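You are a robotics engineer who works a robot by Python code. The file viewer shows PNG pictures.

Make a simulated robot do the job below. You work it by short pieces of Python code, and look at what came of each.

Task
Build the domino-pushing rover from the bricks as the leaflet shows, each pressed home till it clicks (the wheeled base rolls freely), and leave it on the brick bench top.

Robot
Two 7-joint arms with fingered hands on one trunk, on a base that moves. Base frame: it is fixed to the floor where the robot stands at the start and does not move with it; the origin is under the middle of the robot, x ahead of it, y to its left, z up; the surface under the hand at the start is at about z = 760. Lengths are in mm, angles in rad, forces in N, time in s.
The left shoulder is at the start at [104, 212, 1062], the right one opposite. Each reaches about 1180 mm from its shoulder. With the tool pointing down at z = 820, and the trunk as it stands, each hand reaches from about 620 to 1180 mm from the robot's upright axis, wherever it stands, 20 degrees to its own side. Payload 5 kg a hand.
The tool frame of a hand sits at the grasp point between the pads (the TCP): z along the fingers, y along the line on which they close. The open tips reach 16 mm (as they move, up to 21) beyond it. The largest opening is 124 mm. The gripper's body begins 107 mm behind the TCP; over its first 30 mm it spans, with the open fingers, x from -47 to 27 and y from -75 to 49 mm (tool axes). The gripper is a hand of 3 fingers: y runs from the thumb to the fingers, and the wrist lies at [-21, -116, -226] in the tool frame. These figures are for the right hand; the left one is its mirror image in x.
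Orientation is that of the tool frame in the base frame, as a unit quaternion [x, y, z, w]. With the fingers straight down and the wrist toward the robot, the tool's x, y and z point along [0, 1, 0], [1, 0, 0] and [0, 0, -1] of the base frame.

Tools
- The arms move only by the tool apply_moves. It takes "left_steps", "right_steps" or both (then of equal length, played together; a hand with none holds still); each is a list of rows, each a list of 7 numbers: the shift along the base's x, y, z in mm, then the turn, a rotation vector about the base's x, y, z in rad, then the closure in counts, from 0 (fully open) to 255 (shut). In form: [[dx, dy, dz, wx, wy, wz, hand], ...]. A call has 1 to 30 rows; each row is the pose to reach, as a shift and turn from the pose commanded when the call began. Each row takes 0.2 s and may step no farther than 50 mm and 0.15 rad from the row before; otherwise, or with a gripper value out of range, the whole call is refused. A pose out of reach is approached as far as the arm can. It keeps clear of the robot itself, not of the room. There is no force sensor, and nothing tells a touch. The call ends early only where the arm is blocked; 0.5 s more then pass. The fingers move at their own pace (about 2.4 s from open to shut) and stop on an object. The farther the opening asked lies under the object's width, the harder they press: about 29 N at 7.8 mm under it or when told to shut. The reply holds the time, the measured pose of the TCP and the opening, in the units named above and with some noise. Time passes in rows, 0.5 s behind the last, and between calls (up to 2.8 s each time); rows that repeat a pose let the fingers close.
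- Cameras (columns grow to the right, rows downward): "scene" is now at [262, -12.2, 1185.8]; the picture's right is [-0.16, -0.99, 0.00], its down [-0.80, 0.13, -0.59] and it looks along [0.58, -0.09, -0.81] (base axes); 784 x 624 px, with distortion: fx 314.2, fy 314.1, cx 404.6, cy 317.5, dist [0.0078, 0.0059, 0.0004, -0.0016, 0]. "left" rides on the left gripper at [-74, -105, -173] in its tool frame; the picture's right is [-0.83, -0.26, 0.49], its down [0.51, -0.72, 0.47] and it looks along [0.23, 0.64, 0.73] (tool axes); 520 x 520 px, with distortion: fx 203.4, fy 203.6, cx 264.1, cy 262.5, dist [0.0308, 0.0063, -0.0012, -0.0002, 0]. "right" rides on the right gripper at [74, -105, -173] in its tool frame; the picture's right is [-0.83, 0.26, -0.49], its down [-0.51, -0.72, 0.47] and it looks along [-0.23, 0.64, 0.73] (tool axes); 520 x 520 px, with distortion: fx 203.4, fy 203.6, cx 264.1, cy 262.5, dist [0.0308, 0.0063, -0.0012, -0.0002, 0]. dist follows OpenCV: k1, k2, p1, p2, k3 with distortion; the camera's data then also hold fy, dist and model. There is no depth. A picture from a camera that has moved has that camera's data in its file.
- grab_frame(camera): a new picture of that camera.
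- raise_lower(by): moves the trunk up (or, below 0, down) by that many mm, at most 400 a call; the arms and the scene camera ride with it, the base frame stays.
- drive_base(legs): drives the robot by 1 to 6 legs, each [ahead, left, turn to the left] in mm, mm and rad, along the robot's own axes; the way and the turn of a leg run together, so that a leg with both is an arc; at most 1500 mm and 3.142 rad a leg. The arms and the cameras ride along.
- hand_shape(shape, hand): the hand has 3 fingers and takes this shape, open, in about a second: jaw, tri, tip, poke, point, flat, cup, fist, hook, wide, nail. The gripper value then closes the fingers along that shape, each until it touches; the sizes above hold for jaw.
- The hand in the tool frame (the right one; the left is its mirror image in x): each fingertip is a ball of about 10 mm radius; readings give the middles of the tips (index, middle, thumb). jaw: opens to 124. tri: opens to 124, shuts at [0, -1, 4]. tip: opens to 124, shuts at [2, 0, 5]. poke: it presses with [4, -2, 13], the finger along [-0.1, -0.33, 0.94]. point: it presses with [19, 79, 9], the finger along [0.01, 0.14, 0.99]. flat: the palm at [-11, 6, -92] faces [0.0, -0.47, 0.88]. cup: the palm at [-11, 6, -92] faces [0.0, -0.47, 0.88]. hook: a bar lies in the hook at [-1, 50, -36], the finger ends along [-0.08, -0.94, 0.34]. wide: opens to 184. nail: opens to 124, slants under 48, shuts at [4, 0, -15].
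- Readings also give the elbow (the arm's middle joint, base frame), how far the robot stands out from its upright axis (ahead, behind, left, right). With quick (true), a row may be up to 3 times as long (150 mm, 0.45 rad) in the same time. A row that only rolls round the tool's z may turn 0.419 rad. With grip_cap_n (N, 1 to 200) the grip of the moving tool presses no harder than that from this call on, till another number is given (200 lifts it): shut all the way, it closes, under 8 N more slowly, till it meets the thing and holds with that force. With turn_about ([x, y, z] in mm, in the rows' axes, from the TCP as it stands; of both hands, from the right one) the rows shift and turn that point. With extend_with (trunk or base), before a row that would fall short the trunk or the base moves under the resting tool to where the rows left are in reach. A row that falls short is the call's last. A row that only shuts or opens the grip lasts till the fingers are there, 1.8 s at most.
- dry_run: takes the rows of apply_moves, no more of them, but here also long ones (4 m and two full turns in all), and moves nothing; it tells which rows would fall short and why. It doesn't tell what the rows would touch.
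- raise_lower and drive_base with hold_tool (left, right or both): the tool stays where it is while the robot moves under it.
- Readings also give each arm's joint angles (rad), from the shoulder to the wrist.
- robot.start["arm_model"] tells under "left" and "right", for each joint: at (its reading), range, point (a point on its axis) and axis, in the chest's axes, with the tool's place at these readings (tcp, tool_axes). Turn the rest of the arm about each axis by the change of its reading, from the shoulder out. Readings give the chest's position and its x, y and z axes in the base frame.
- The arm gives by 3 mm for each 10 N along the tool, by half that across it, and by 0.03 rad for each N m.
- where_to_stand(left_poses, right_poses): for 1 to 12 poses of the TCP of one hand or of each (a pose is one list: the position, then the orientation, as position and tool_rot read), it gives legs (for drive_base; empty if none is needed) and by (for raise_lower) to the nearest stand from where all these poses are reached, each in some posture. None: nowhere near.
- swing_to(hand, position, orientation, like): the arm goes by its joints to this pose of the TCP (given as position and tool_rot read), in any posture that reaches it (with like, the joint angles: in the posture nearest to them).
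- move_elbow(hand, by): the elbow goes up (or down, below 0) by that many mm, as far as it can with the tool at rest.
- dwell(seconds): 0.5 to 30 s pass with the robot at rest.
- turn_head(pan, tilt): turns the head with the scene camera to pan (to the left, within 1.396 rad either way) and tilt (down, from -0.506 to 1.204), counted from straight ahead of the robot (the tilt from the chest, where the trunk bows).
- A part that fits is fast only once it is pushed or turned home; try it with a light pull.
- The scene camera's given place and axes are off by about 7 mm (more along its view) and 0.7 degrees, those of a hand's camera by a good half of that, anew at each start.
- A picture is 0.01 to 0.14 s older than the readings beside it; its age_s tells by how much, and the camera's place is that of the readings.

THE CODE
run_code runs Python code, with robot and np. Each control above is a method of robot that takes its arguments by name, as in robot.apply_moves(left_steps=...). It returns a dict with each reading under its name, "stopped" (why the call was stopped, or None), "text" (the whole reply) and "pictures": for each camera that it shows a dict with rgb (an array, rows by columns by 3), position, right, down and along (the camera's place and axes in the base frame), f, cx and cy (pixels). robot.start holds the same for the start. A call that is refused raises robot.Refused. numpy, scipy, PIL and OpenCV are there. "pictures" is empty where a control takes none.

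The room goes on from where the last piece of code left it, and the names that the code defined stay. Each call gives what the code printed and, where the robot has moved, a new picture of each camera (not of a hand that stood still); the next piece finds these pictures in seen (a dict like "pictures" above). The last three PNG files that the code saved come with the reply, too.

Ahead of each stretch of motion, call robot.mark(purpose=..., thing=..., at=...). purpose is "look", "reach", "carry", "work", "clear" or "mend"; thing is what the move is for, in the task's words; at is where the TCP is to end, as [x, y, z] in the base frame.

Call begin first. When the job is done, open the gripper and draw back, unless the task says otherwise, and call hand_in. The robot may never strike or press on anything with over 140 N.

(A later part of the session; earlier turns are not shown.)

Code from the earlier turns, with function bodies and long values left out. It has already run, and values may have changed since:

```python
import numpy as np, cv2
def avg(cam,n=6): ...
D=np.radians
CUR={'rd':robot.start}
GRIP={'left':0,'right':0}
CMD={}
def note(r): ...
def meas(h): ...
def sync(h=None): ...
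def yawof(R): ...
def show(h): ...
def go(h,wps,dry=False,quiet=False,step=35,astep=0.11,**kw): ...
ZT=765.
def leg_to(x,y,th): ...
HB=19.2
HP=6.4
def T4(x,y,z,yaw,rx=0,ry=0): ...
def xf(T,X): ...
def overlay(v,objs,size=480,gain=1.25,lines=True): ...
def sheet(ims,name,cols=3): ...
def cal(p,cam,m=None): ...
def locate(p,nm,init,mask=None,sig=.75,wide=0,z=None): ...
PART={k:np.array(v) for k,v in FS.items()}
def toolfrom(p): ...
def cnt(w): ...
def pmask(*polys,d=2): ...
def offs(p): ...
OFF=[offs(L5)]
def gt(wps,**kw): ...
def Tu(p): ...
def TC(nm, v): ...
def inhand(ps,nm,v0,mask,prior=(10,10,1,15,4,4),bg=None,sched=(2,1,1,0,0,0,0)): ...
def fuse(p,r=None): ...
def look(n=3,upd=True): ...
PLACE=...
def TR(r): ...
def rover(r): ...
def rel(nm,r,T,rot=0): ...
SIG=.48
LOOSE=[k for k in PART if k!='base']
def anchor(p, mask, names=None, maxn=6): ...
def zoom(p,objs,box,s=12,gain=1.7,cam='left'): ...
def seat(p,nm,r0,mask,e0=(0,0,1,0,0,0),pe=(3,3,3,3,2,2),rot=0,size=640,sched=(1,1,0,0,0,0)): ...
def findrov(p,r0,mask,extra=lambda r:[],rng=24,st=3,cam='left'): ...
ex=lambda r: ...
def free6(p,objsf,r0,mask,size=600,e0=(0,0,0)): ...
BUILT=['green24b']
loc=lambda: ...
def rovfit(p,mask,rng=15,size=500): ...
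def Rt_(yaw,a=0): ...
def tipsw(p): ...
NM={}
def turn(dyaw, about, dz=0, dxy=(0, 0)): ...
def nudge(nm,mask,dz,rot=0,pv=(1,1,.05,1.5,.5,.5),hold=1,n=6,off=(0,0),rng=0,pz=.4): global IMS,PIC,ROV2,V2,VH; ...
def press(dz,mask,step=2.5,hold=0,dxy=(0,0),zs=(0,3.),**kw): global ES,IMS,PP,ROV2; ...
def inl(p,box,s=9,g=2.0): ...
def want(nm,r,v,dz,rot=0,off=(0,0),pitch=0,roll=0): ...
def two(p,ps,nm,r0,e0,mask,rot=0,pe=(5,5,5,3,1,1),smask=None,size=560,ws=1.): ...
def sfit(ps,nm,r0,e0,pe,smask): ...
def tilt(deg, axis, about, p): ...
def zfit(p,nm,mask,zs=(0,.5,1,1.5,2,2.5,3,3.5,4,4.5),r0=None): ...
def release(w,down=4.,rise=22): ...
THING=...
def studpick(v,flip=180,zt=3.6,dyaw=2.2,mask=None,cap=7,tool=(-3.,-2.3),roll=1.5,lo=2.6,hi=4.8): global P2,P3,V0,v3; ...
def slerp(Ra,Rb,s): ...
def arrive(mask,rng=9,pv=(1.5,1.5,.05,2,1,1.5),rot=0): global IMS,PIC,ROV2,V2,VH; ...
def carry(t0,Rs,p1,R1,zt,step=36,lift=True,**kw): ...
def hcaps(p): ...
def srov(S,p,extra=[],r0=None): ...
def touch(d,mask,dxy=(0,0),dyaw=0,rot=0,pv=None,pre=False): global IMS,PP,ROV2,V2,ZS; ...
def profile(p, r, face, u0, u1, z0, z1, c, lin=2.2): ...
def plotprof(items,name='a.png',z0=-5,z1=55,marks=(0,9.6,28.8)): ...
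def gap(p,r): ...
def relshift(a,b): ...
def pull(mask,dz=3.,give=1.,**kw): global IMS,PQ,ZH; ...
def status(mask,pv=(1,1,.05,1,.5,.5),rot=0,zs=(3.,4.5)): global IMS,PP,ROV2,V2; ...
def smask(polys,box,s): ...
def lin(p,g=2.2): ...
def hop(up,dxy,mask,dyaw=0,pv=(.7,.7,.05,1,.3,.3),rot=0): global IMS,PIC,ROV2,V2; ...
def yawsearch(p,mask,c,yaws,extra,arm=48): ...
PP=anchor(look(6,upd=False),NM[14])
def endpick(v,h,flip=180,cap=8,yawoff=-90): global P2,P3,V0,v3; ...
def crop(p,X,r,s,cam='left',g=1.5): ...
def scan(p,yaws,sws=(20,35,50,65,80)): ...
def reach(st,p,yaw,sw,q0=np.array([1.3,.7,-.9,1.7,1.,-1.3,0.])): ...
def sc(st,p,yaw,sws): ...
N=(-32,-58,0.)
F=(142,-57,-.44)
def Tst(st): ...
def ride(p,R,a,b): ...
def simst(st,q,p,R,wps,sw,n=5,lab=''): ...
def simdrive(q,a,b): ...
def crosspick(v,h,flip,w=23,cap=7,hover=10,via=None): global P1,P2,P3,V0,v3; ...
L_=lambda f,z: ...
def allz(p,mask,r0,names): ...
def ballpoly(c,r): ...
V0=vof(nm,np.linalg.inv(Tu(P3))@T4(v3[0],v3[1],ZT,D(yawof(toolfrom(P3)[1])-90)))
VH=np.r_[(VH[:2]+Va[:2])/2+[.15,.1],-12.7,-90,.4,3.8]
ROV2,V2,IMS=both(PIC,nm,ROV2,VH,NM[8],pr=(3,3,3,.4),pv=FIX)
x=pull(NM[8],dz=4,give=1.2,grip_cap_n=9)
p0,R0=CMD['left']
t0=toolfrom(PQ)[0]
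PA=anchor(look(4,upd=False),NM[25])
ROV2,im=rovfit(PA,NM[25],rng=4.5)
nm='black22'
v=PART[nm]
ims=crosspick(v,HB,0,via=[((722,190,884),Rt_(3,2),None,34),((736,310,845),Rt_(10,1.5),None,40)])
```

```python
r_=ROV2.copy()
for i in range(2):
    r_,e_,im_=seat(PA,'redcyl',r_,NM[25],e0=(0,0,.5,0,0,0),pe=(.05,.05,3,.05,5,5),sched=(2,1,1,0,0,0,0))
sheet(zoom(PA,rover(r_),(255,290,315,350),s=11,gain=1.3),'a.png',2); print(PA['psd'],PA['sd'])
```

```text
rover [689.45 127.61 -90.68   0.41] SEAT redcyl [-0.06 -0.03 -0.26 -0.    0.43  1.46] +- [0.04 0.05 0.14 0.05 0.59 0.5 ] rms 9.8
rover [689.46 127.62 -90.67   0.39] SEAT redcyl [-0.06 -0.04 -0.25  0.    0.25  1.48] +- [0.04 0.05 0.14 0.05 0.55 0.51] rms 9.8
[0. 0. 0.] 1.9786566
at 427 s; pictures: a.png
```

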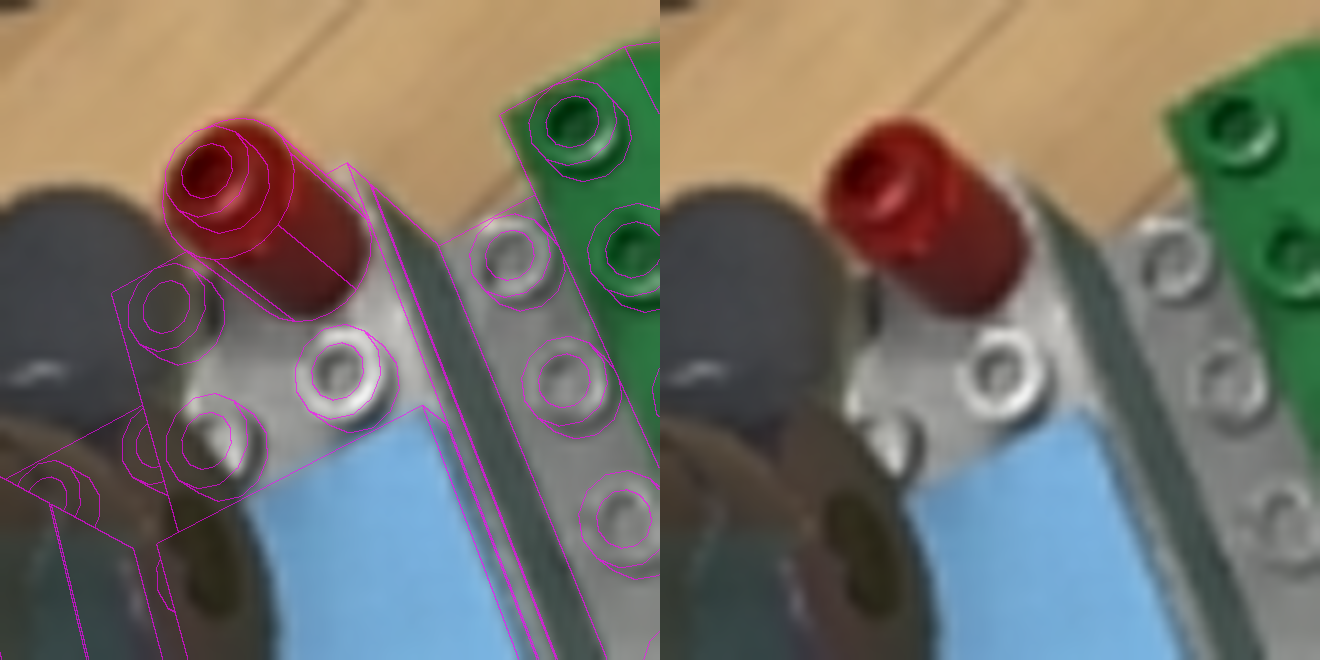

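```python
ROV2=np.r_[r_[:3],-.3]; V0[3]-=90
p1,R1=want(nm,ROV2,V0,10); robot.mark(purpose='carry',thing=THING[nm],at=[float(x) for x in p1-[0,0,10]])
p0,R0=CMD['left']; r=go('left',[(p0+[0,0,19],None,None,9.5)]); P4=anchor(look(8),NM[14]); OFF[0]=offs(P4)
VH,ims=inhand([P4],nm,V0,NM[14],prior=(3,3,.1,4,4,4)); sheet(ims,'b.png',2)
if abs(VH[0]-V0[0])<2 and abs(VH[1]-V0[1])<2 and abs(VH[4:]).max()<8 and CUR['rd']['left_width']>11:
    p1,R1=want(nm,ROV2,VH,10); t0,Rs=toolfrom(P4); OFF[0]=(np.array([.6,.6,.3]),np.eye(3))
    gt([((737,345,825),None,None,20),((722,285,878),slerp(Rs,R1,.6),None,36),((696,198,898),R1,None,34),(np.r_[p1[:2],894],R1,None,16),(p1,R1,None,7)])
    arrive(NM[14],rng=3,pv=(1,1,.05,1.5,1.5,1.5))
```

```text
left t 427.9 pos [737.7 358.  795.2] err [-1.62 -0.91 -0.12] yaw 12.5 rerr(deg) [-0.03 -0.02 -0.2 ] w 15.7 q [ 1.84  1.11 -1.83  1.72  0.72 -0.83  1.26] elb [273.4, 565.7, 1197.6] tips [[-5.9, 17.1, -13.3], [12.9, -3.4, -71.5], [-3.2, -19.6, -16.6]]
  true [737.88 357.79 794.88] yaw 12.47 tilt [1.16 0.5 ] cmd-true [1.44 1.12 0.44]
  anchor n=0 [0. 0. 0. 0. 0. 0.] true [737.88 357.79 794.88]
inhand black22 [ -1.42  -2.79 -17.22 -92.69  -2.4    3.29] +- [0.08 0.05 0.09 0.19 0.22 0.42] rms [5.0]
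left t 430.7 pos [691.4 175.5 881.5] err [-0.12 -3.22 -1.19] yaw 2.0 rerr(deg) [-0.18  0.    0.01] w 15.7 q [ 1.92  0.99 -1.79  2.02  0.66 -1.1   1.34] elb [320.4, 538.9, 1217.5] tips [[-5.9, 17.1, -13.3], [12.9, -3.4, -71.5], [-3.2, -19.6, -16.6]]
  true [691.29 176.42 881.85] yaw 2.01 tilt [3.16 2.35] cmd-true [0.22 2.3  0.85]
  anchor n=0 [0. 0. 0. 0. 0. 0.] true [691.29 176.42 881.85]
  roll search [(0.2, 0.0), (0.328, -3.0), (0.372, 3.0)]
rover [690.29 127.83 -90.63  -0.63] +- [0.03 0.02 0.02 0.06] hand [ -1.52  -3.01 -17.23 -92.58  -2.54   3.49] +- [0.09 0.07 0.05 0.32 0.32 0.5 ] rms 10.1
  REL(x,y,z,yaw,rx,ry) [ 2.21 -0.53  9.77  0.12 -0.23 -0.32]
at 431 s; pictures: scene, left, b.png, a.png
```

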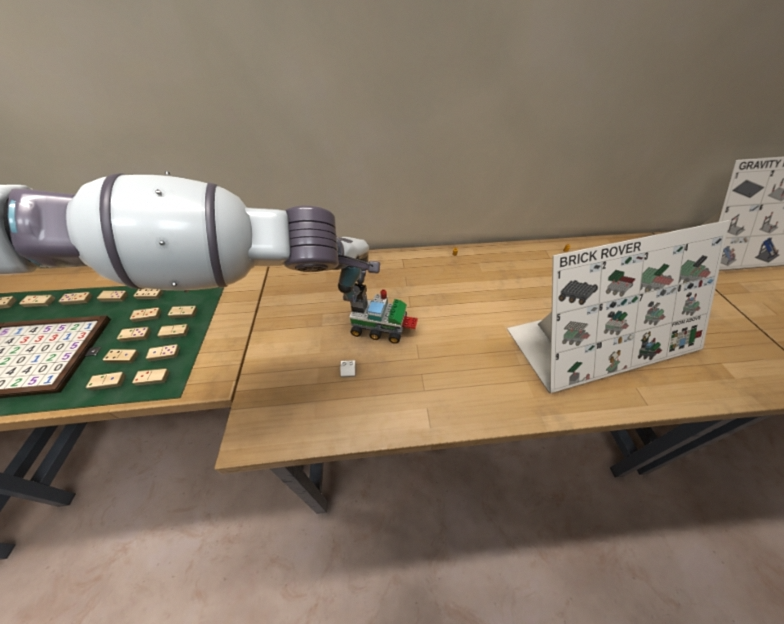

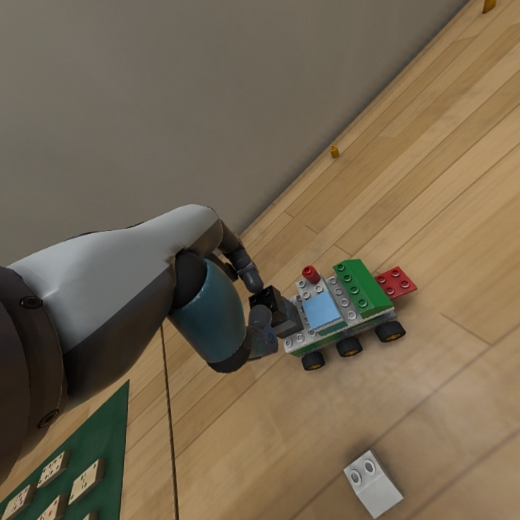

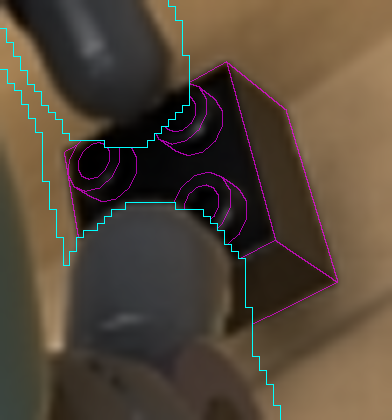

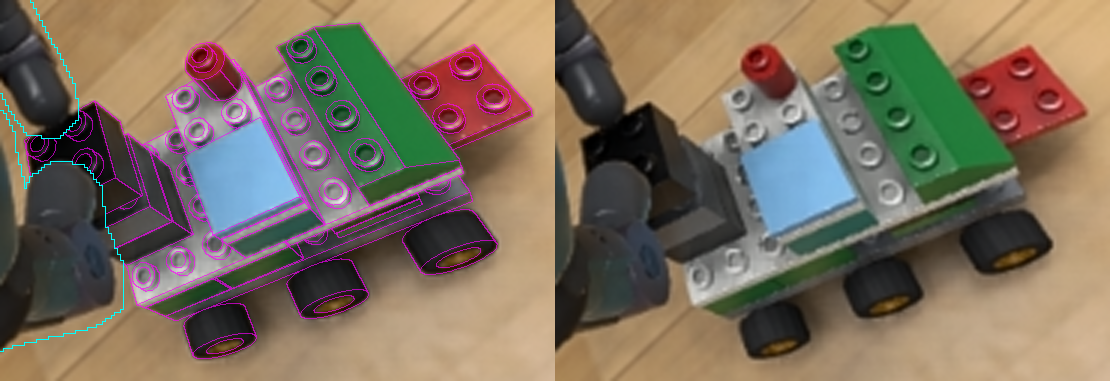

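```python
VH=.4*V2+.6*VH
e=nudge(nm,NM[14],5.6,hold=0,pv=(.4,.4,.05,.7,.7,.7),pz=.5,n=10); print(e); sheet(IMS,'a.png',2)
```

```text
true [691.1  179.63 877.49] yaw 1.97 tilt [3.34 2.66] cmd-true [0.86 1.08 1.03]
  anchor n=0 [0. 0. 0. 0. 0. 0.] true [691.1  179.63 877.49]
rover [689.09 128.02 -90.65  -0.12] +- [0.03 0.02 0.02 0.06] hand [ -1.57  -3.22 -17.23 -92.54  -2.52   2.5 ] +- [0.09 0.06 0.05 0.26 0.3  0.47] rms 10.4
  REL(x,y,z,yaw,rx,ry) [-0.71  0.61  4.88  0.14  0.93  0.07]
[-0.8   0.6   4.88  0.12  0.71  0.07]
at 432 s; pictures: scene, left, a.png
```

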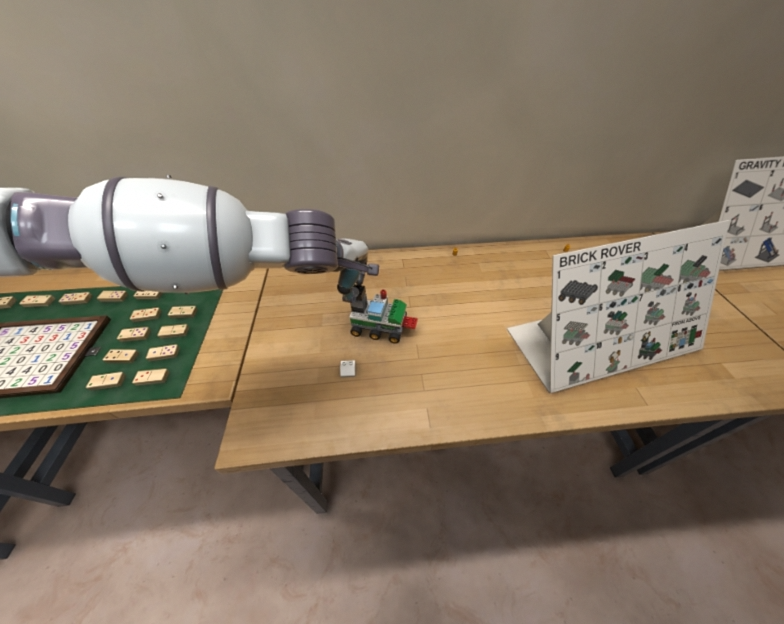

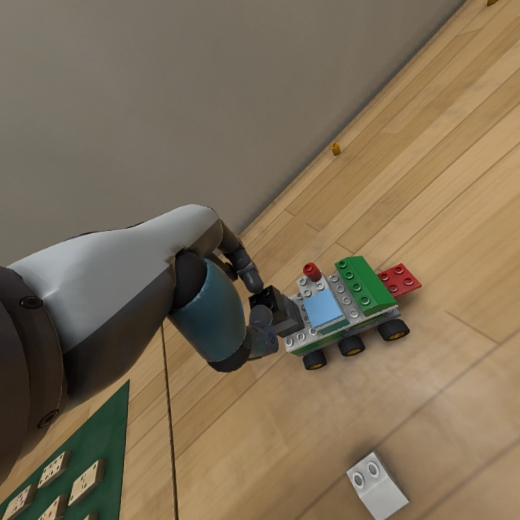

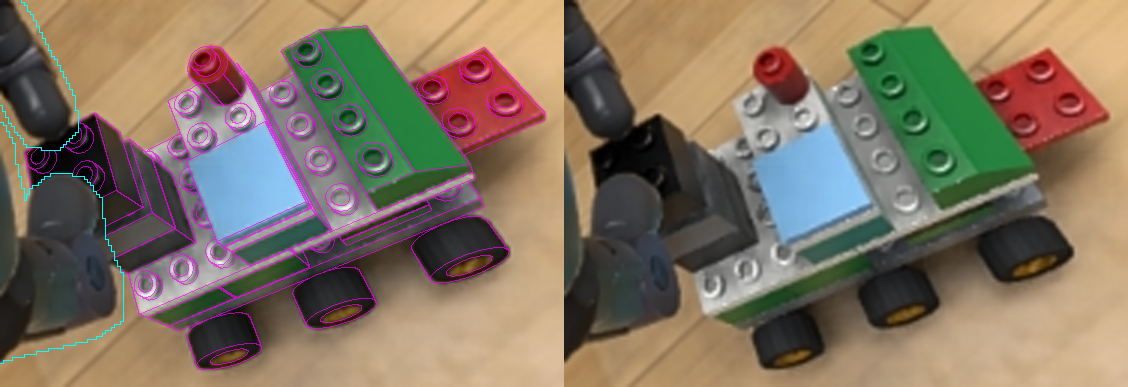

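```python
touch(4.0,NM[14],dxy=(.85,-.45),pv=(.4,.4,.05,.7,.7,.7),pre=True)
```

```text
true [690.66 180.54 876.46] yaw 2.02 tilt [3.43 2.59] cmd-true [ 0.85 -0.67 -1.94]
  anchor n=0 [0. 0. 0. 0. 0. 0.] true [690.66 180.54 876.46]
rover [689.95 129.81 -90.57   0.3 ] +- [0.03 0.02 0.02 0.06] hand [ -1.62  -3.16 -17.23 -92.49  -2.22   2.82] +- [0.09 0.06 0.05 0.29 0.3  0.43] rms 10.8
  REL(x,y,z,yaw,rx,ry) [ 0.1  -0.69  3.44  0.16  0.69  0.27]
   force about -0 N
rover [689.89 129.8  -90.59   0.47] SEAT black22 [-0.04 -0.61  3.    0.32  0.01  0.02] +- [0.07 0.08 0.02 0.31 0.1  0.1 ] rms 10.7
rover [689.9  129.8  -90.58   0.46] SEAT black22 [ 0.73 -1.73  4.5   0.08  0.01  0.  ] +- [0.07 0.1  0.02 0.27 0.1  0.1 ] rms 10.7
at 433 s; pictures: scene, a.png
```

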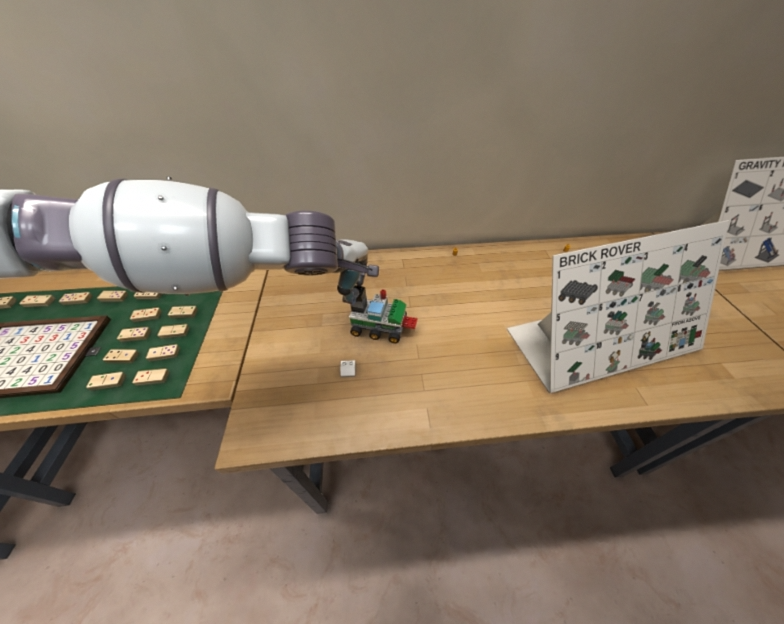

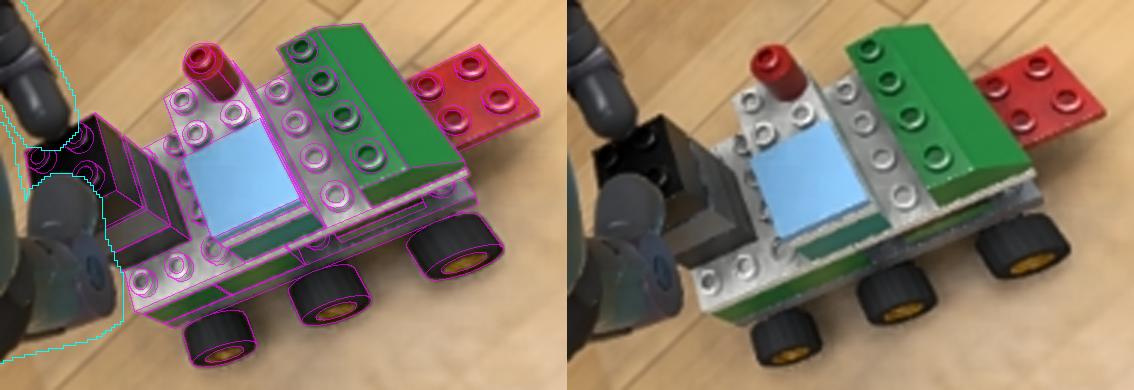

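```python
PIC=PP; VH=.5*VH+.5*V2
pa,Ra=turn(0,xf(TR(ROV2),PLACE[nm]),0,(0,.6)); pb,Rb=turn(0,xf(TR(ROV2),PLACE[nm]),-.3,(0,1.2))
go('left',[(pa,Ra,None),(pb,Rb,None),(None,None,None)],quiet=True)
status(NM[14],pv=(.4,.4,.05,.7,.7,.7)); x,im=free6(PP,loc(),ROV2,NM[14]|pmask([(245,280),(275,280),(290,320),(260,325)]))
```

```text
true [691.63 179.52 875.64] yaw 2.00 tilt [3.34 2.6 ] cmd-true [ 1.07  0.33 -1.42]
  anchor n=0 [0. 0. 0. 0. 0. 0.] true [691.63 179.52 875.64]
rover [690.25 128.94 -90.6    0.12] +- [0.03 0.02 0.02 0.05] hand [ -1.7   -2.95 -17.24 -92.87  -1.87   3.02] +- [0.1  0.06 0.05 0.29 0.31 0.47] rms 10.1
  REL(x,y,z,yaw,rx,ry) [-0.04 -0.2   2.78 -0.19  0.38  0.64]
   force about -2 N, w 15.3
rover [690.27 128.94 -90.58   0.04] SEAT black22 [ 0.18 -0.46  3.   -0.16 -0.    0.04] +- [0.08 0.09 0.02 0.32 0.1  0.1 ] rms 10.1
rover [690.28 128.94 -90.58   0.02] SEAT black22 [ 0.87 -1.51  4.5  -0.41 -0.    0.02] +- [0.07 0.08 0.02 0.29 0.1  0.1 ] rms 10.1
rover x,y,yaw,dz,roll,pitch [690.32 128.83 -90.66  -0.07  -0.01  -0.17] rms 10.6
at 434 s; pictures: scene, a.png
```

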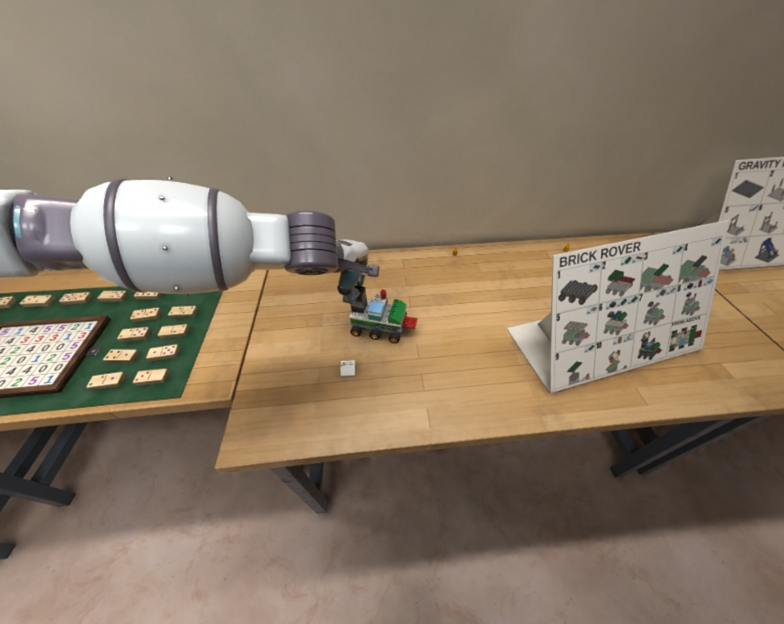

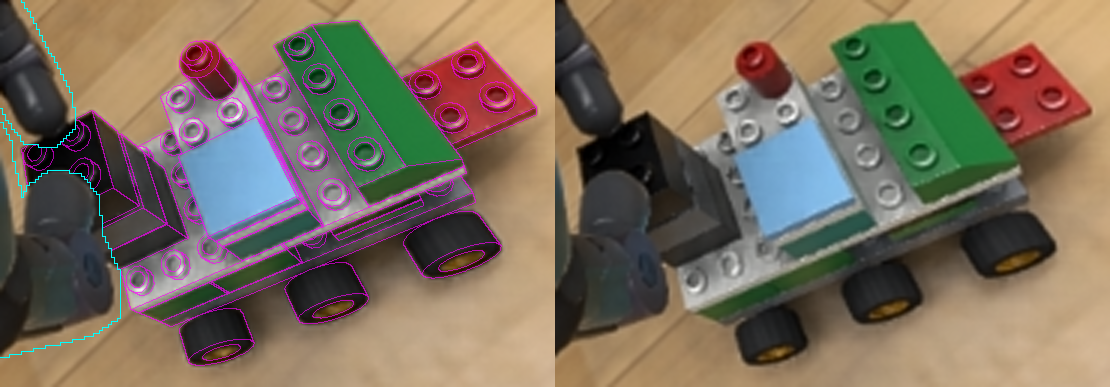

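```python
press(11.5,NM[14],2.3,hold=1,grip_cap_n=12); zfit(PP,nm,NM[14],zs=(-1,-.5,0,.5,1,1.5,2,2.5,3,3.5)); sheet(IMS,'a.png',2); x,im=free6(PP,loc(),ROV2,NM[14]|pmask([(245,280),(275,280),(290,320),(260,325)]))
```

```text
true [692.2  178.29 870.31] yaw 1.84 tilt [3.61 2.43] cmd-true [ 0.5   1.56 -7.59]
  anchor n=0 [0. 0. 0. 0. 0. 0.] true [692.2  178.29 870.31]
  roll search [(0.185, 0.0), (0.253, 1.5), (0.282, -1.5), (0.358, -3.0)]
rover [690.06 128.73 -90.67  -0.29] SEAT black22 [ 0.08  0.05 -0.02  0.09 -0.07  0.91] +- [0.04 0.05 0.11 0.19 0.27 0.24] rms 10.3
rover [690.05 128.73 -90.66  -0.28] SEAT black22 [ 0.07  0.05  0.23 -0.13 -0.15  0.71] +- [0.04 0.05 0.12 0.22 0.27 0.25] rms 10.3
   hand z 870.31, force about 19 N, w 18.0 tips [[-5.2, 16.7, -14.4], [12.6, -1.5, -71.2], [-2.5, -21.3, -18.1]]
   zfit [0.27 0.24 0.23 0.26 0.3  0.34 0.38 0.42 0.46 0.49] -> -0.11
rover x,y,yaw,dz,roll,pitch [690.11 128.66 -90.67  -0.47  -0.02  -0.12] rms 10.6
at 435 s; pictures: scene, left, a.png
```

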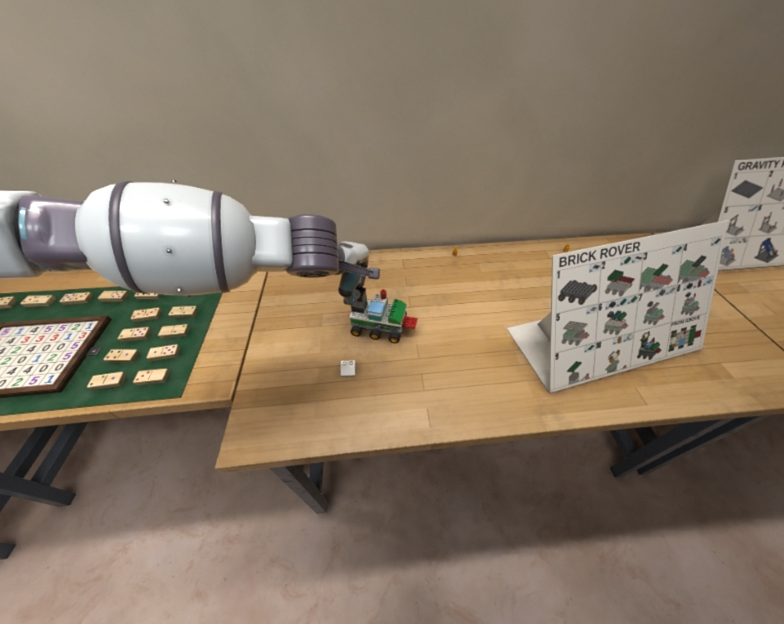

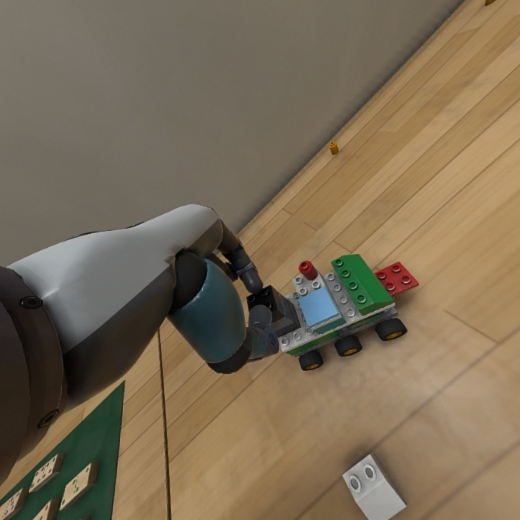

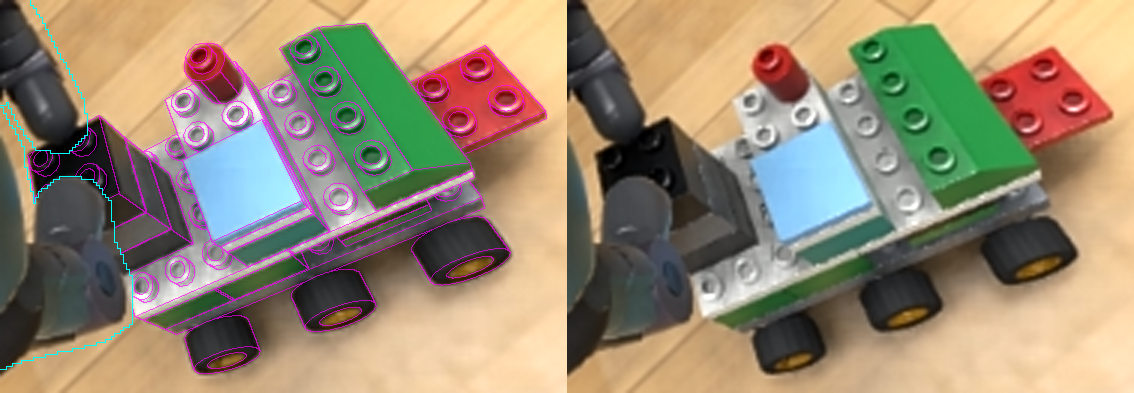

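```python
BUILT.append(nm)
x=pull(NM[14],dz=5,give=2.,grip_cap_n=10); sheet(IMS,'a.png',2); show('left')
g=PART['greenpl2']; Rg=Rt_(g[2]-90-.3,1.3); Nn=tuple(CUR['rd']['robot x, y, heading']); pF=np.array([g[0]+2,g[1]+22,835]); pN,RN=ride(pF,Rg,F,Nn); print(pN,yawof(RN))
t0=toolfrom(PQ)[0]
W=[(np.r_[t0[:2],886],None,None,7),(np.r_[t0[:2]+[12,-4],900],None,None,16),((780,110,890),Rt_(-22,1.3),cnt(52),38),((870,0,850),Rt_(-50,1.3),None,42),(pN,RN,None,26)]
for sw in (85,103):
    q,p,R=simst(Nn,CUR['rd']['left_joint angles'],*CMD['left'],W,sw); simdrive(q,Nn,F)
    q,p,R=simst(F,q,pF,Rg,[((g[0],g[1],790),None),((g[0],g[1],761),None)],sw)
```

```text
true [691.67 178.85 876.05] yaw 2.00 tilt [3.36 2.68] cmd-true [1.03 1.   0.36]
  anchor n=0 [0. 0. 0. 0. 0. 0.] true [691.67 178.85 876.05]
  roll search [(0.283, -3.0), (0.283, -4.5), (0.326, -6.0), (0.337, -1.5)]
rover x,y,yaw,dz,roll,pitch [691.11 133.84 -90.54   1.06   0.3    2.43] rms 10.2
   hand rose 3.7 over its seat height; part rose 3.1
left t 436.1 pos [690.9 177.9 875.7] err [-1.8  -1.95 -0.71] yaw 2.0 rerr(deg) [-0.08 -0.04  0.07] w 15.1 q [ 1.91  0.99 -1.8   2.01  0.65 -1.1   1.35] elb [319.1, 538.4, 1218.0] tips [[-5.3, 16.3, -13.7], [12.6, -1.5, -71.2], [-3.4, -20.8, -16.3]]
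[906.61 -39.14 835.  ] -57.48711118042198
    [692. 179. 886.] True [ 1.64  1.   -1.43  2.03  0.63 -1.21  1.19] sw 87 leaf/wall/bench/rover [322. 218. 261. 188.]
    [704. 175. 900.] True [ 1.66  0.98 -1.42  2.01  0.66 -1.23  1.17] sw 86 leaf/wall/bench/rover [315. 209. 268. 197.]
    [780. 110. 890.] True [ 1.72  0.84 -1.45  1.72  0.98 -0.92  0.63] sw 86 leaf/wall/bench/rover [289. 164. 273. 177.]
    [870.   0. 850.] True [ 1.73  0.51 -1.45  1.22  1.49 -0.8  -0.24] sw 83 leaf/wall/bench/rover [231. 129. 240. 121.]
    [907. -39. 835.] True [ 1.75  0.35 -1.48  0.95  1.71 -0.82 -0.56] sw 84 leaf/wall/bench/rover [215. 108. 231. 112.]
   drive: min [ 83.  81. 231. 112.] end [ 83.  94. 231. 212.]
    [ 995. -467.  790.] True [ 1.72  0.27 -1.51  0.83  1.76 -0.77 -0.64] sw 85 leaf/wall/bench/rover [ 64.  96. 196. 204.]
    [ 995. -467.  761.] True [ 1.68  0.25 -1.5   0.77  1.77 -0.76 -0.69] sw 84 leaf/wall/bench/rover [ 57. 103. 167. 196.]
    [692. 179. 886.] True [ 2.06  0.97 -1.95  2.03  0.68 -1.06  1.41] sw 103 leaf/wall/bench/rover [322. 218. 280. 188.]
    [704. 175. 900.] True [ 2.08  0.96 -1.94  2.01  0.71 -1.06  1.39] sw 103 leaf/wall/bench/rover [315. 209. 291. 197.]
    [780. 110. 890.] True [ 2.06  0.81 -1.92  1.72  1.05 -0.71  0.81] sw 104 leaf/wall/bench/rover [289. 164. 296. 177.]
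    [870.   0. 850.] True [ 1.95  0.5  -1.85  1.22  1.78 -0.6  -0.26] sw 103 leaf/wall/bench/rover [231. 129. 256. 151.]
    [907. -39. 835.] True [ 1.9   0.34 -1.81  0.95  2.02 -0.68 -0.62] sw 102 leaf/wall/bench/rover [215. 108. 241. 133.]
   drive: min [ 83.  81. 241. 133.] end [ 83.  94. 241. 266.]
    [ 995. -467.  790.] True [ 1.84  0.26 -1.83  0.83  2.09 -0.65 -0.71] sw 102 leaf/wall/bench/rover [ 65.  96. 196. 251.]
    [ 995. -467.  761.] True [ 1.8   0.24 -1.81  0.77  2.1  -0.65 -0.76] sw 101 leaf/wall/bench/rover [ 60. 103. 167. 236.]
at 437 s; pictures: scene, left, a.png
```

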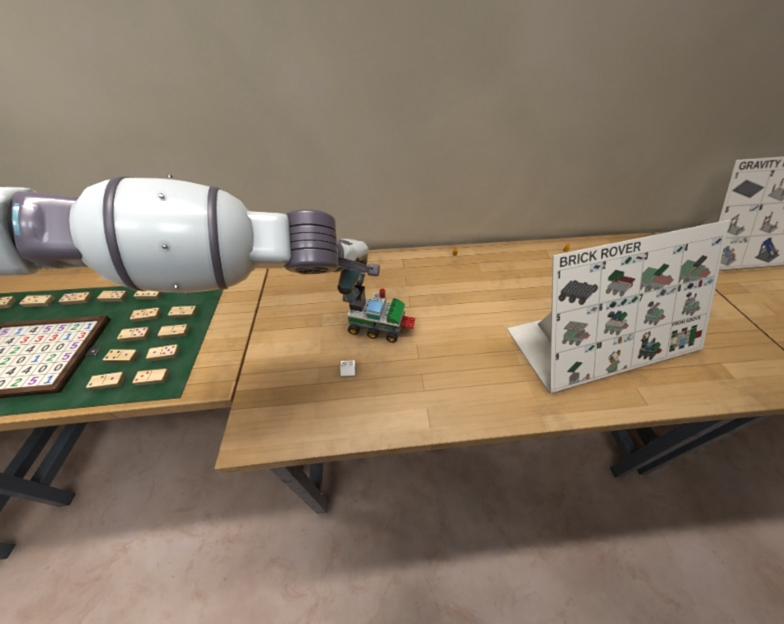

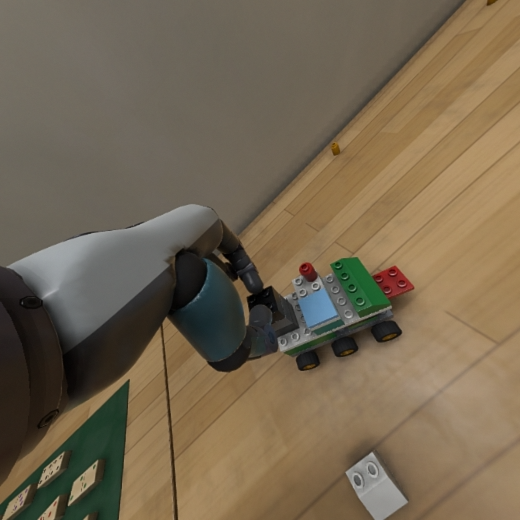

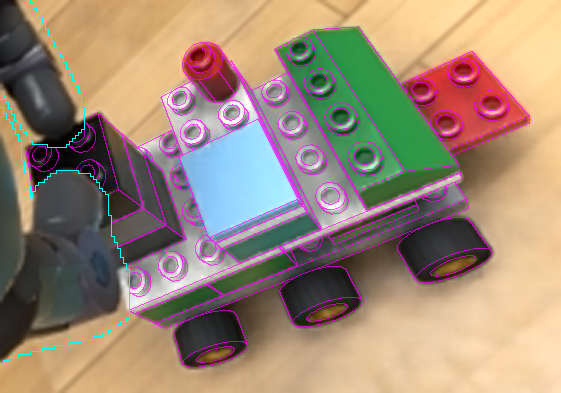

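```python
p0,R0=CMD['left']; robot.mark(purpose='clear',thing=THING[nm],at=[692.,179.,886.])
go('left',[(p0+[0,0,-4.8],None,None,1.6),(None,None,cnt(28))],quiet=True)
nm='greenpl2'; LOOSE.remove(nm); robot.mark(purpose='reach',thing=THING[nm],at=[float(g[0]),float(g[1]),float(ZT+3.6)])
OFF[0]=(np.array([.6,.8,.3]),np.eye(3)); gt(W,astep=.13)
S=avg('scene',8); r0=findrov(S,ROV2,None,rng=12,st=3,cam='scene'); rs,im3=srov(S,fuse(avg('left',1)),r0=r0); ROV2=np.r_[rs[:3]-[.7,0,0],-.3]
note(robot.drive_base(legs=[leg_to(*F)])); sync(); print(CUR['rd']['robot x, y, heading']); show('left')
P1=anchor(look(5),NM[50]); OFF[0]=offs(P1)
v,sd,vw,ob=locate(cal(P1,'left'),nm,PART[nm],mask=NM[50],sig=SIG); print(v,sd,PART[nm]); sheet([overlay(vw,ob,gain=1.6)]+im3,'a.png')
```

```text
left t 442.5 pos [903.9 -37.7 836.8] err [-3.31  0.64  1.5 ] yaw -57.4 rerr(deg) [-0.13 -0.01  0.12] w 51.4 q [ 1.81  0.36 -1.62  0.96  1.83 -0.76 -0.58] elb [483.6, 291.9, 1155.1] tips [[-3.2, 36.3, -12.1], [13.0, -4.2, -57.1], [-3.3, -36.4, -12.8]]
  roll search [(0.158, 0.0), (0.185, -3.0), (0.292, 3.0), (0.313, -6.0)]
scene rover [691.68 130.31 -90.53  -0.45] [0.22 0.1  0.07 0.25] 9.307981
[141.9, -59.4, -0.446]
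left t 444.7 pos [ 995.7 -449.9  835.5] err [0. 0. 0.] yaw -83.0 rerr(deg) [0. 0. 0.] w 51.4 q [ 1.81  0.36 -1.62  0.96  1.83 -0.76 -0.58] elb [755.9, 29.4, 1157.8] tips [[-3.2, 36.3, -12.1], [13.0, -4.2, -57.1], [-3.3, -36.4, -12.8]]
  true [ 996.66 -449.27  835.04] yaw -82.98 tilt [ 0.19 -1.34] cmd-true [-0.96 -0.63  0.46]
  anchor n=0 [0. 0. 0. 0. 0. 0.] true [ 996.66 -449.27  835.04]
[ 995.46 -467.31    7.41] [0.05 0.05 0.13] [ 994.98 -467.09    7.43]
at 445 s; pictures: scene, right, left, a.png
```

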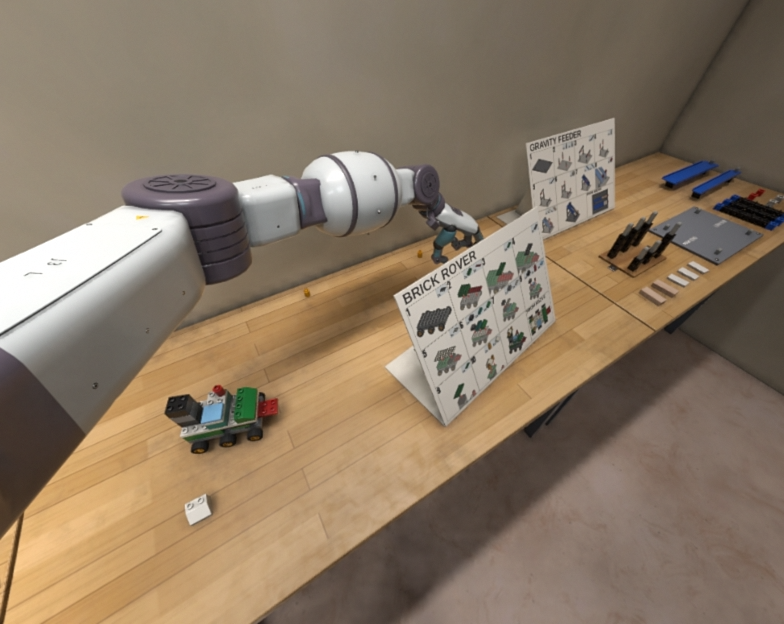

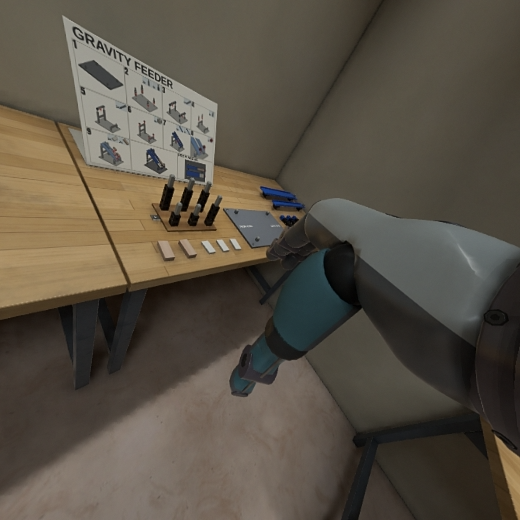

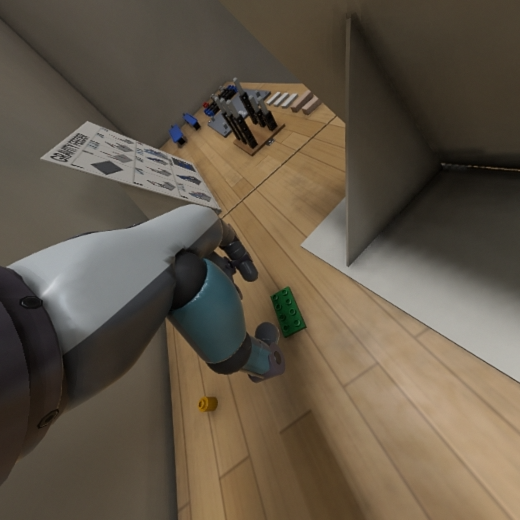

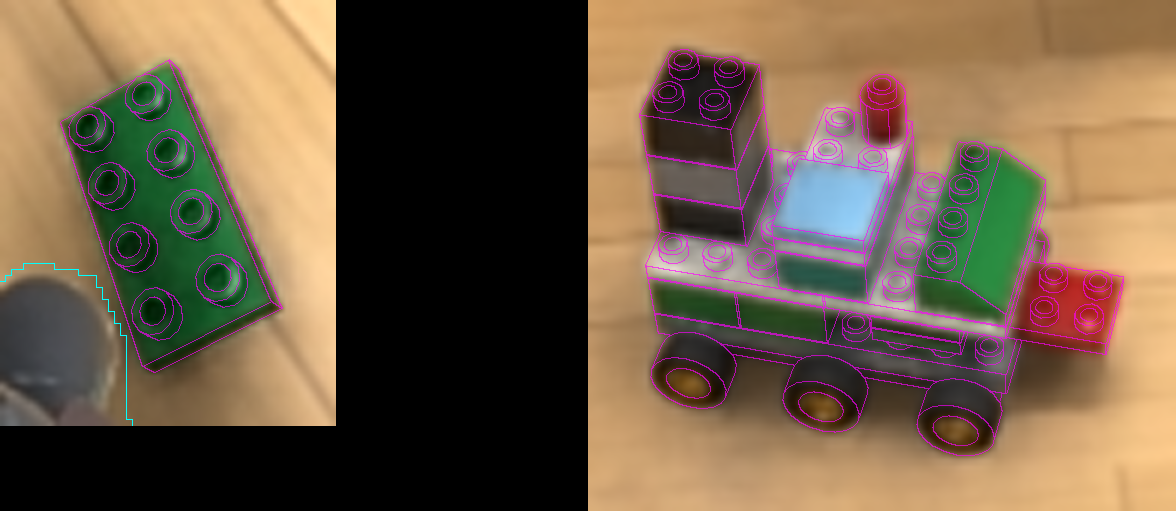

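```python
PW2=P1
R=Rt_(v[2]-90-.3,1.3); xy=v[:2]-(R@np.array([-1.8,-.5,-2]))[:2]
gt([(np.r_[xy+[0,3],ZT+42],R,None,20),(np.r_[xy,ZT+16.5],R,None,13)],quiet=True); P1=anchor(look(4),NM[50]); OFF[0]=offs(P1)
v,sd,vw,ob=locate(cal(P1,'left'),nm,v,mask=NM[50],sig=SIG); print(v,xf(np.linalg.inv(T4(v[0],v[1],ZT,D(v[2]-90))),tipsw(P1)))
ims=endpick(v,HP)
if GRIP['left']==255:
    robot.mark(purpose='carry',thing=THING[nm],at=[692.,180.,879.])
    p0,R0=CMD['left']; r=go('left',[(p0+[0,0,17],None,None,8.5)]); P4=anchor(look(6),NM[46]); OFF[0]=offs(P4)
    VH,im2=inhand([P4],nm,V0,NM[46],prior=(3,3,.2,4,4,4)); ims+=im2
sheet(ims,'a.png',3)
```

```text
true [ 995.84 -466.98  777.69] yaw -83.06 tilt [ 0.26 -1.39] cmd-true [ 0.52 -1.28 -1.85]
  anchor n=0 [0. 0. 0. 0. 0. 0.] true [ 995.84 -466.98  777.69]
[ 995.71 -467.04    7.32] [[ 35.92  -3.33  31.8 ]
 [-36.77  -2.95  30.71]]
  true [ 997.38 -467.42  765.28] yaw -82.94 tilt [ 0.19 -1.31] cmd-true [ 0.7  -1.22 -2.86]
  anchor n=0 [0. 0. 0. 0. 0. 0.] true [ 997.38 -467.42  765.28]
[ 995.25 -467.36    7.32] [[ 36.33  -1.26  19.34]
 [-37.28  -0.23  19.14]]
left t 448.2 pos [ 997.2 -469.6  762.7] err [-0.88 -0.96  2.88] yaw -83.0 rerr(deg) [-0.26 -0.25 -0.16] w 49.1 q [ 1.71  0.25 -1.59  0.76  1.87 -0.73 -0.72] elb [736.3, -17.4, 1111.7] tips [[-3.1, 33.6, -13.8], [13.1, -4.8, -61.8], [-2.3, -34.0, -15.1]]
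  true [ 997.84 -468.84  763.31] yaw -83.02 tilt [ 0.28 -1.41] cmd-true [ 0.24  0.2  -3.49]
  anchor n=0 [0. 0. 0. 0. 0. 0.] true [ 997.84 -468.84  763.31]
[ 996.56 -469.45    7.71] [[  2.2   32.77  19.06]
 [  0.54 -34.83  18.67]]
V0 [  0.42  -1.35  -4.44 -89.27  -0.1    1.43]
left t 449.1 pos [ 997.1 -467.6  777.7] err [-0.98  1.04  0.88] yaw -83.0 rerr(deg) [-0.26 -0.25 -0.16] w 49.4 q [ 1.73  0.27 -1.59  0.79  1.85 -0.73 -0.69] elb [742.8, -10.1, 1120.2] tips [[-3.1, 33.6, -13.8], [12.8, -3.7, -70.8], [-2.3, -34.0, -15.1]]
  true [ 998.35 -467.57  778.21] yaw -83.01 tilt [ 0.32 -1.4 ] cmd-true [-0.26 -1.07 -1.38]
  anchor n=0 [0. 0. 0. 0. 0. 0.] true [ 998.35 -467.57  778.21]
inhand greenpl2 [  0.29  -1.48  -4.32 -89.39  -0.79   1.28] +- [0.11 0.08 0.15 0.13 0.32 0.24] rms [5.9]
at 449 s; pictures: scene, left, a.png
```

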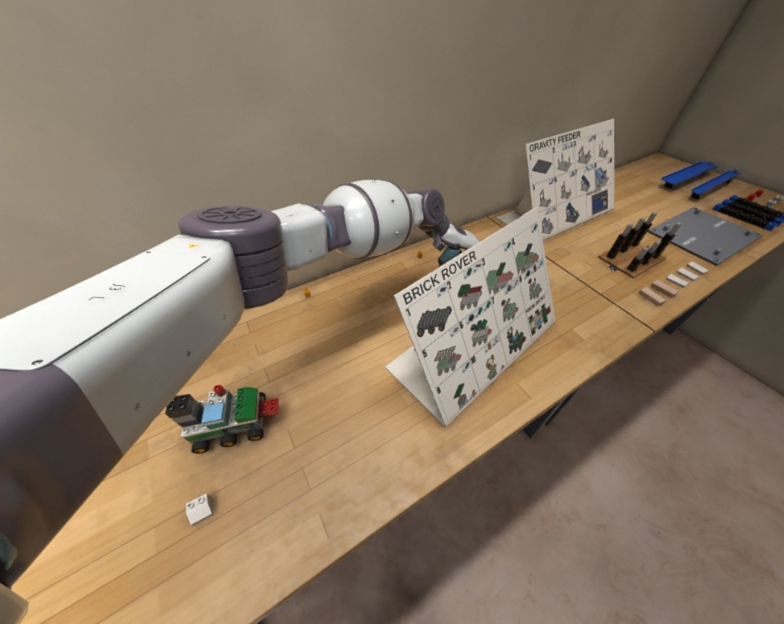

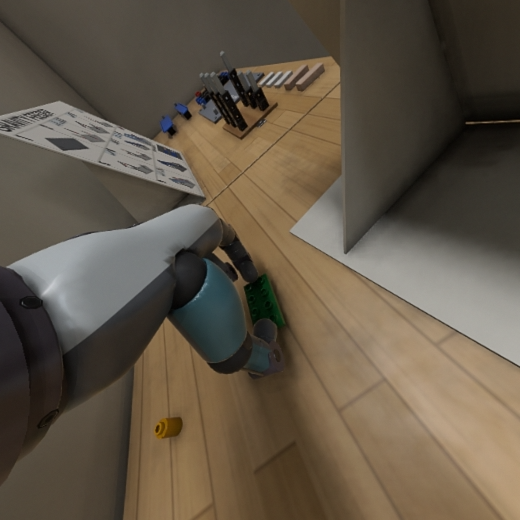

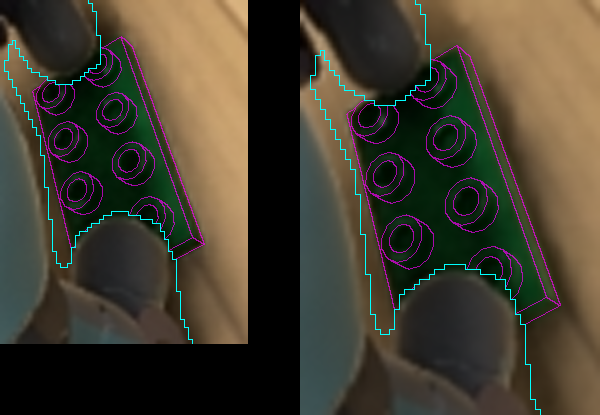

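```python
PW3=P4
VH=np.r_[(VH[:3]+V0[:3])/2+.35*np.array([-.62,-.38,1]),(VH[3:]+V0[3:])/2]; Fn=tuple(CUR['rd']['robot x, y, heading'])
W=[((997,-462,805),None,None,16),((990,-425,850),Rt_(-78,1.3),None,30)]
q,p,R=simst(Fn,CUR['rd']['left_joint angles'],*CMD['left'],W,88); simdrive(q,Fn,N)
gt(W,quiet=True); note(robot.drive_base(legs=[leg_to(*N)])); sync(); show('left')
p1,R1=want(nm,ROV2,VH,10); t0,Rs=meas('left'); print(p1,yawof(R1)); OFF[0]=(np.array([.6,.8,.3]),np.eye(3))
L_=lambda f,z:np.r_[t0[:2]*(1-f)+p1[:2]*f,z]
W=[(L_(.15,872),slerp(Rs,R1,.15),None,26),(L_(.6,902),slerp(Rs,R1,.7),None,40),(L_(.93,903),R1,None,32),(L_(1,897),R1,None,14),(p1,R1,None,6)]
gt(W,astep=.13); arrive(NM[46],rng=3,pv=(.7,.7,.05,1,1,1))
```

```text
[ 997. -462.  805.] True [ 1.76  0.31 -1.57  0.87  1.8  -0.76 -0.62] sw 88 leaf/wall/bench/rover [ 65.  99. 189. 216.]
    [ 990. -425.  850.] True [ 1.81  0.45 -1.58  1.11  1.66 -0.75 -0.36] sw 89 leaf/wall/bench/rover [ 74. 100. 220. 219.]
   drive: min [ 74.  96. 249. 130.] end [216. 118. 249. 130.]
left t 452.7 pos [891.1 -16.8 849.6] err [0. 0. 0.] yaw -51.9 rerr(deg) [0. 0. 0.] w 49.4 q [ 1.85  0.44 -1.67  1.1   1.74 -0.7  -0.37] elb [472.7, 328.4, 1176.2] tips [[-2.3, 33.1, -13.8], [13.1, -2.6, -71.1], [-2.3, -34.0, -15.1]]
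[691.3  179.85 888.23] -1.2028912813478203
left t 455.6 pos [691.  181.1 888.4] err [-0.9   0.45 -0.13] yaw -1.5 rerr(deg) [-0.1   0.23 -0.26] w 49.4 q [ 1.97  1.02 -1.83  2.    0.76 -1.    1.25] elb [314.7, 545.8, 1231.2] tips [[-2.6, 32.8, -13.0], [13.1, -2.6, -71.1], [-2.3, -34.0, -15.1]]
  true [691.6  181.35 888.47] yaw -1.51 tilt [1.13 0.3 ] cmd-true [ 0.3  -0.69  0.06]
  anchor n=1 [ 0.46  0.08 -0.03  0.03 -0.16 -0.01] true [692.07 181.43 888.43]
  roll search [(0.223, 0.0), (0.369, -3.0), (0.369, 3.0)]
rover [691.82 130.22 -90.23  -0.03] +- [0.03 0.02 0.02 0.07] hand [ -0.15  -1.63  -4.05 -88.42  -1.07   1.8 ] +- [0.07 0.04 0.05 0.14 0.27 0.22] rms 10.6
  REL(x,y,z,yaw,rx,ry) [-1.54 -0.17  9.91  0.31 -0.68 -0.72]
at 456 s; pictures: scene, right, left, a.png
```

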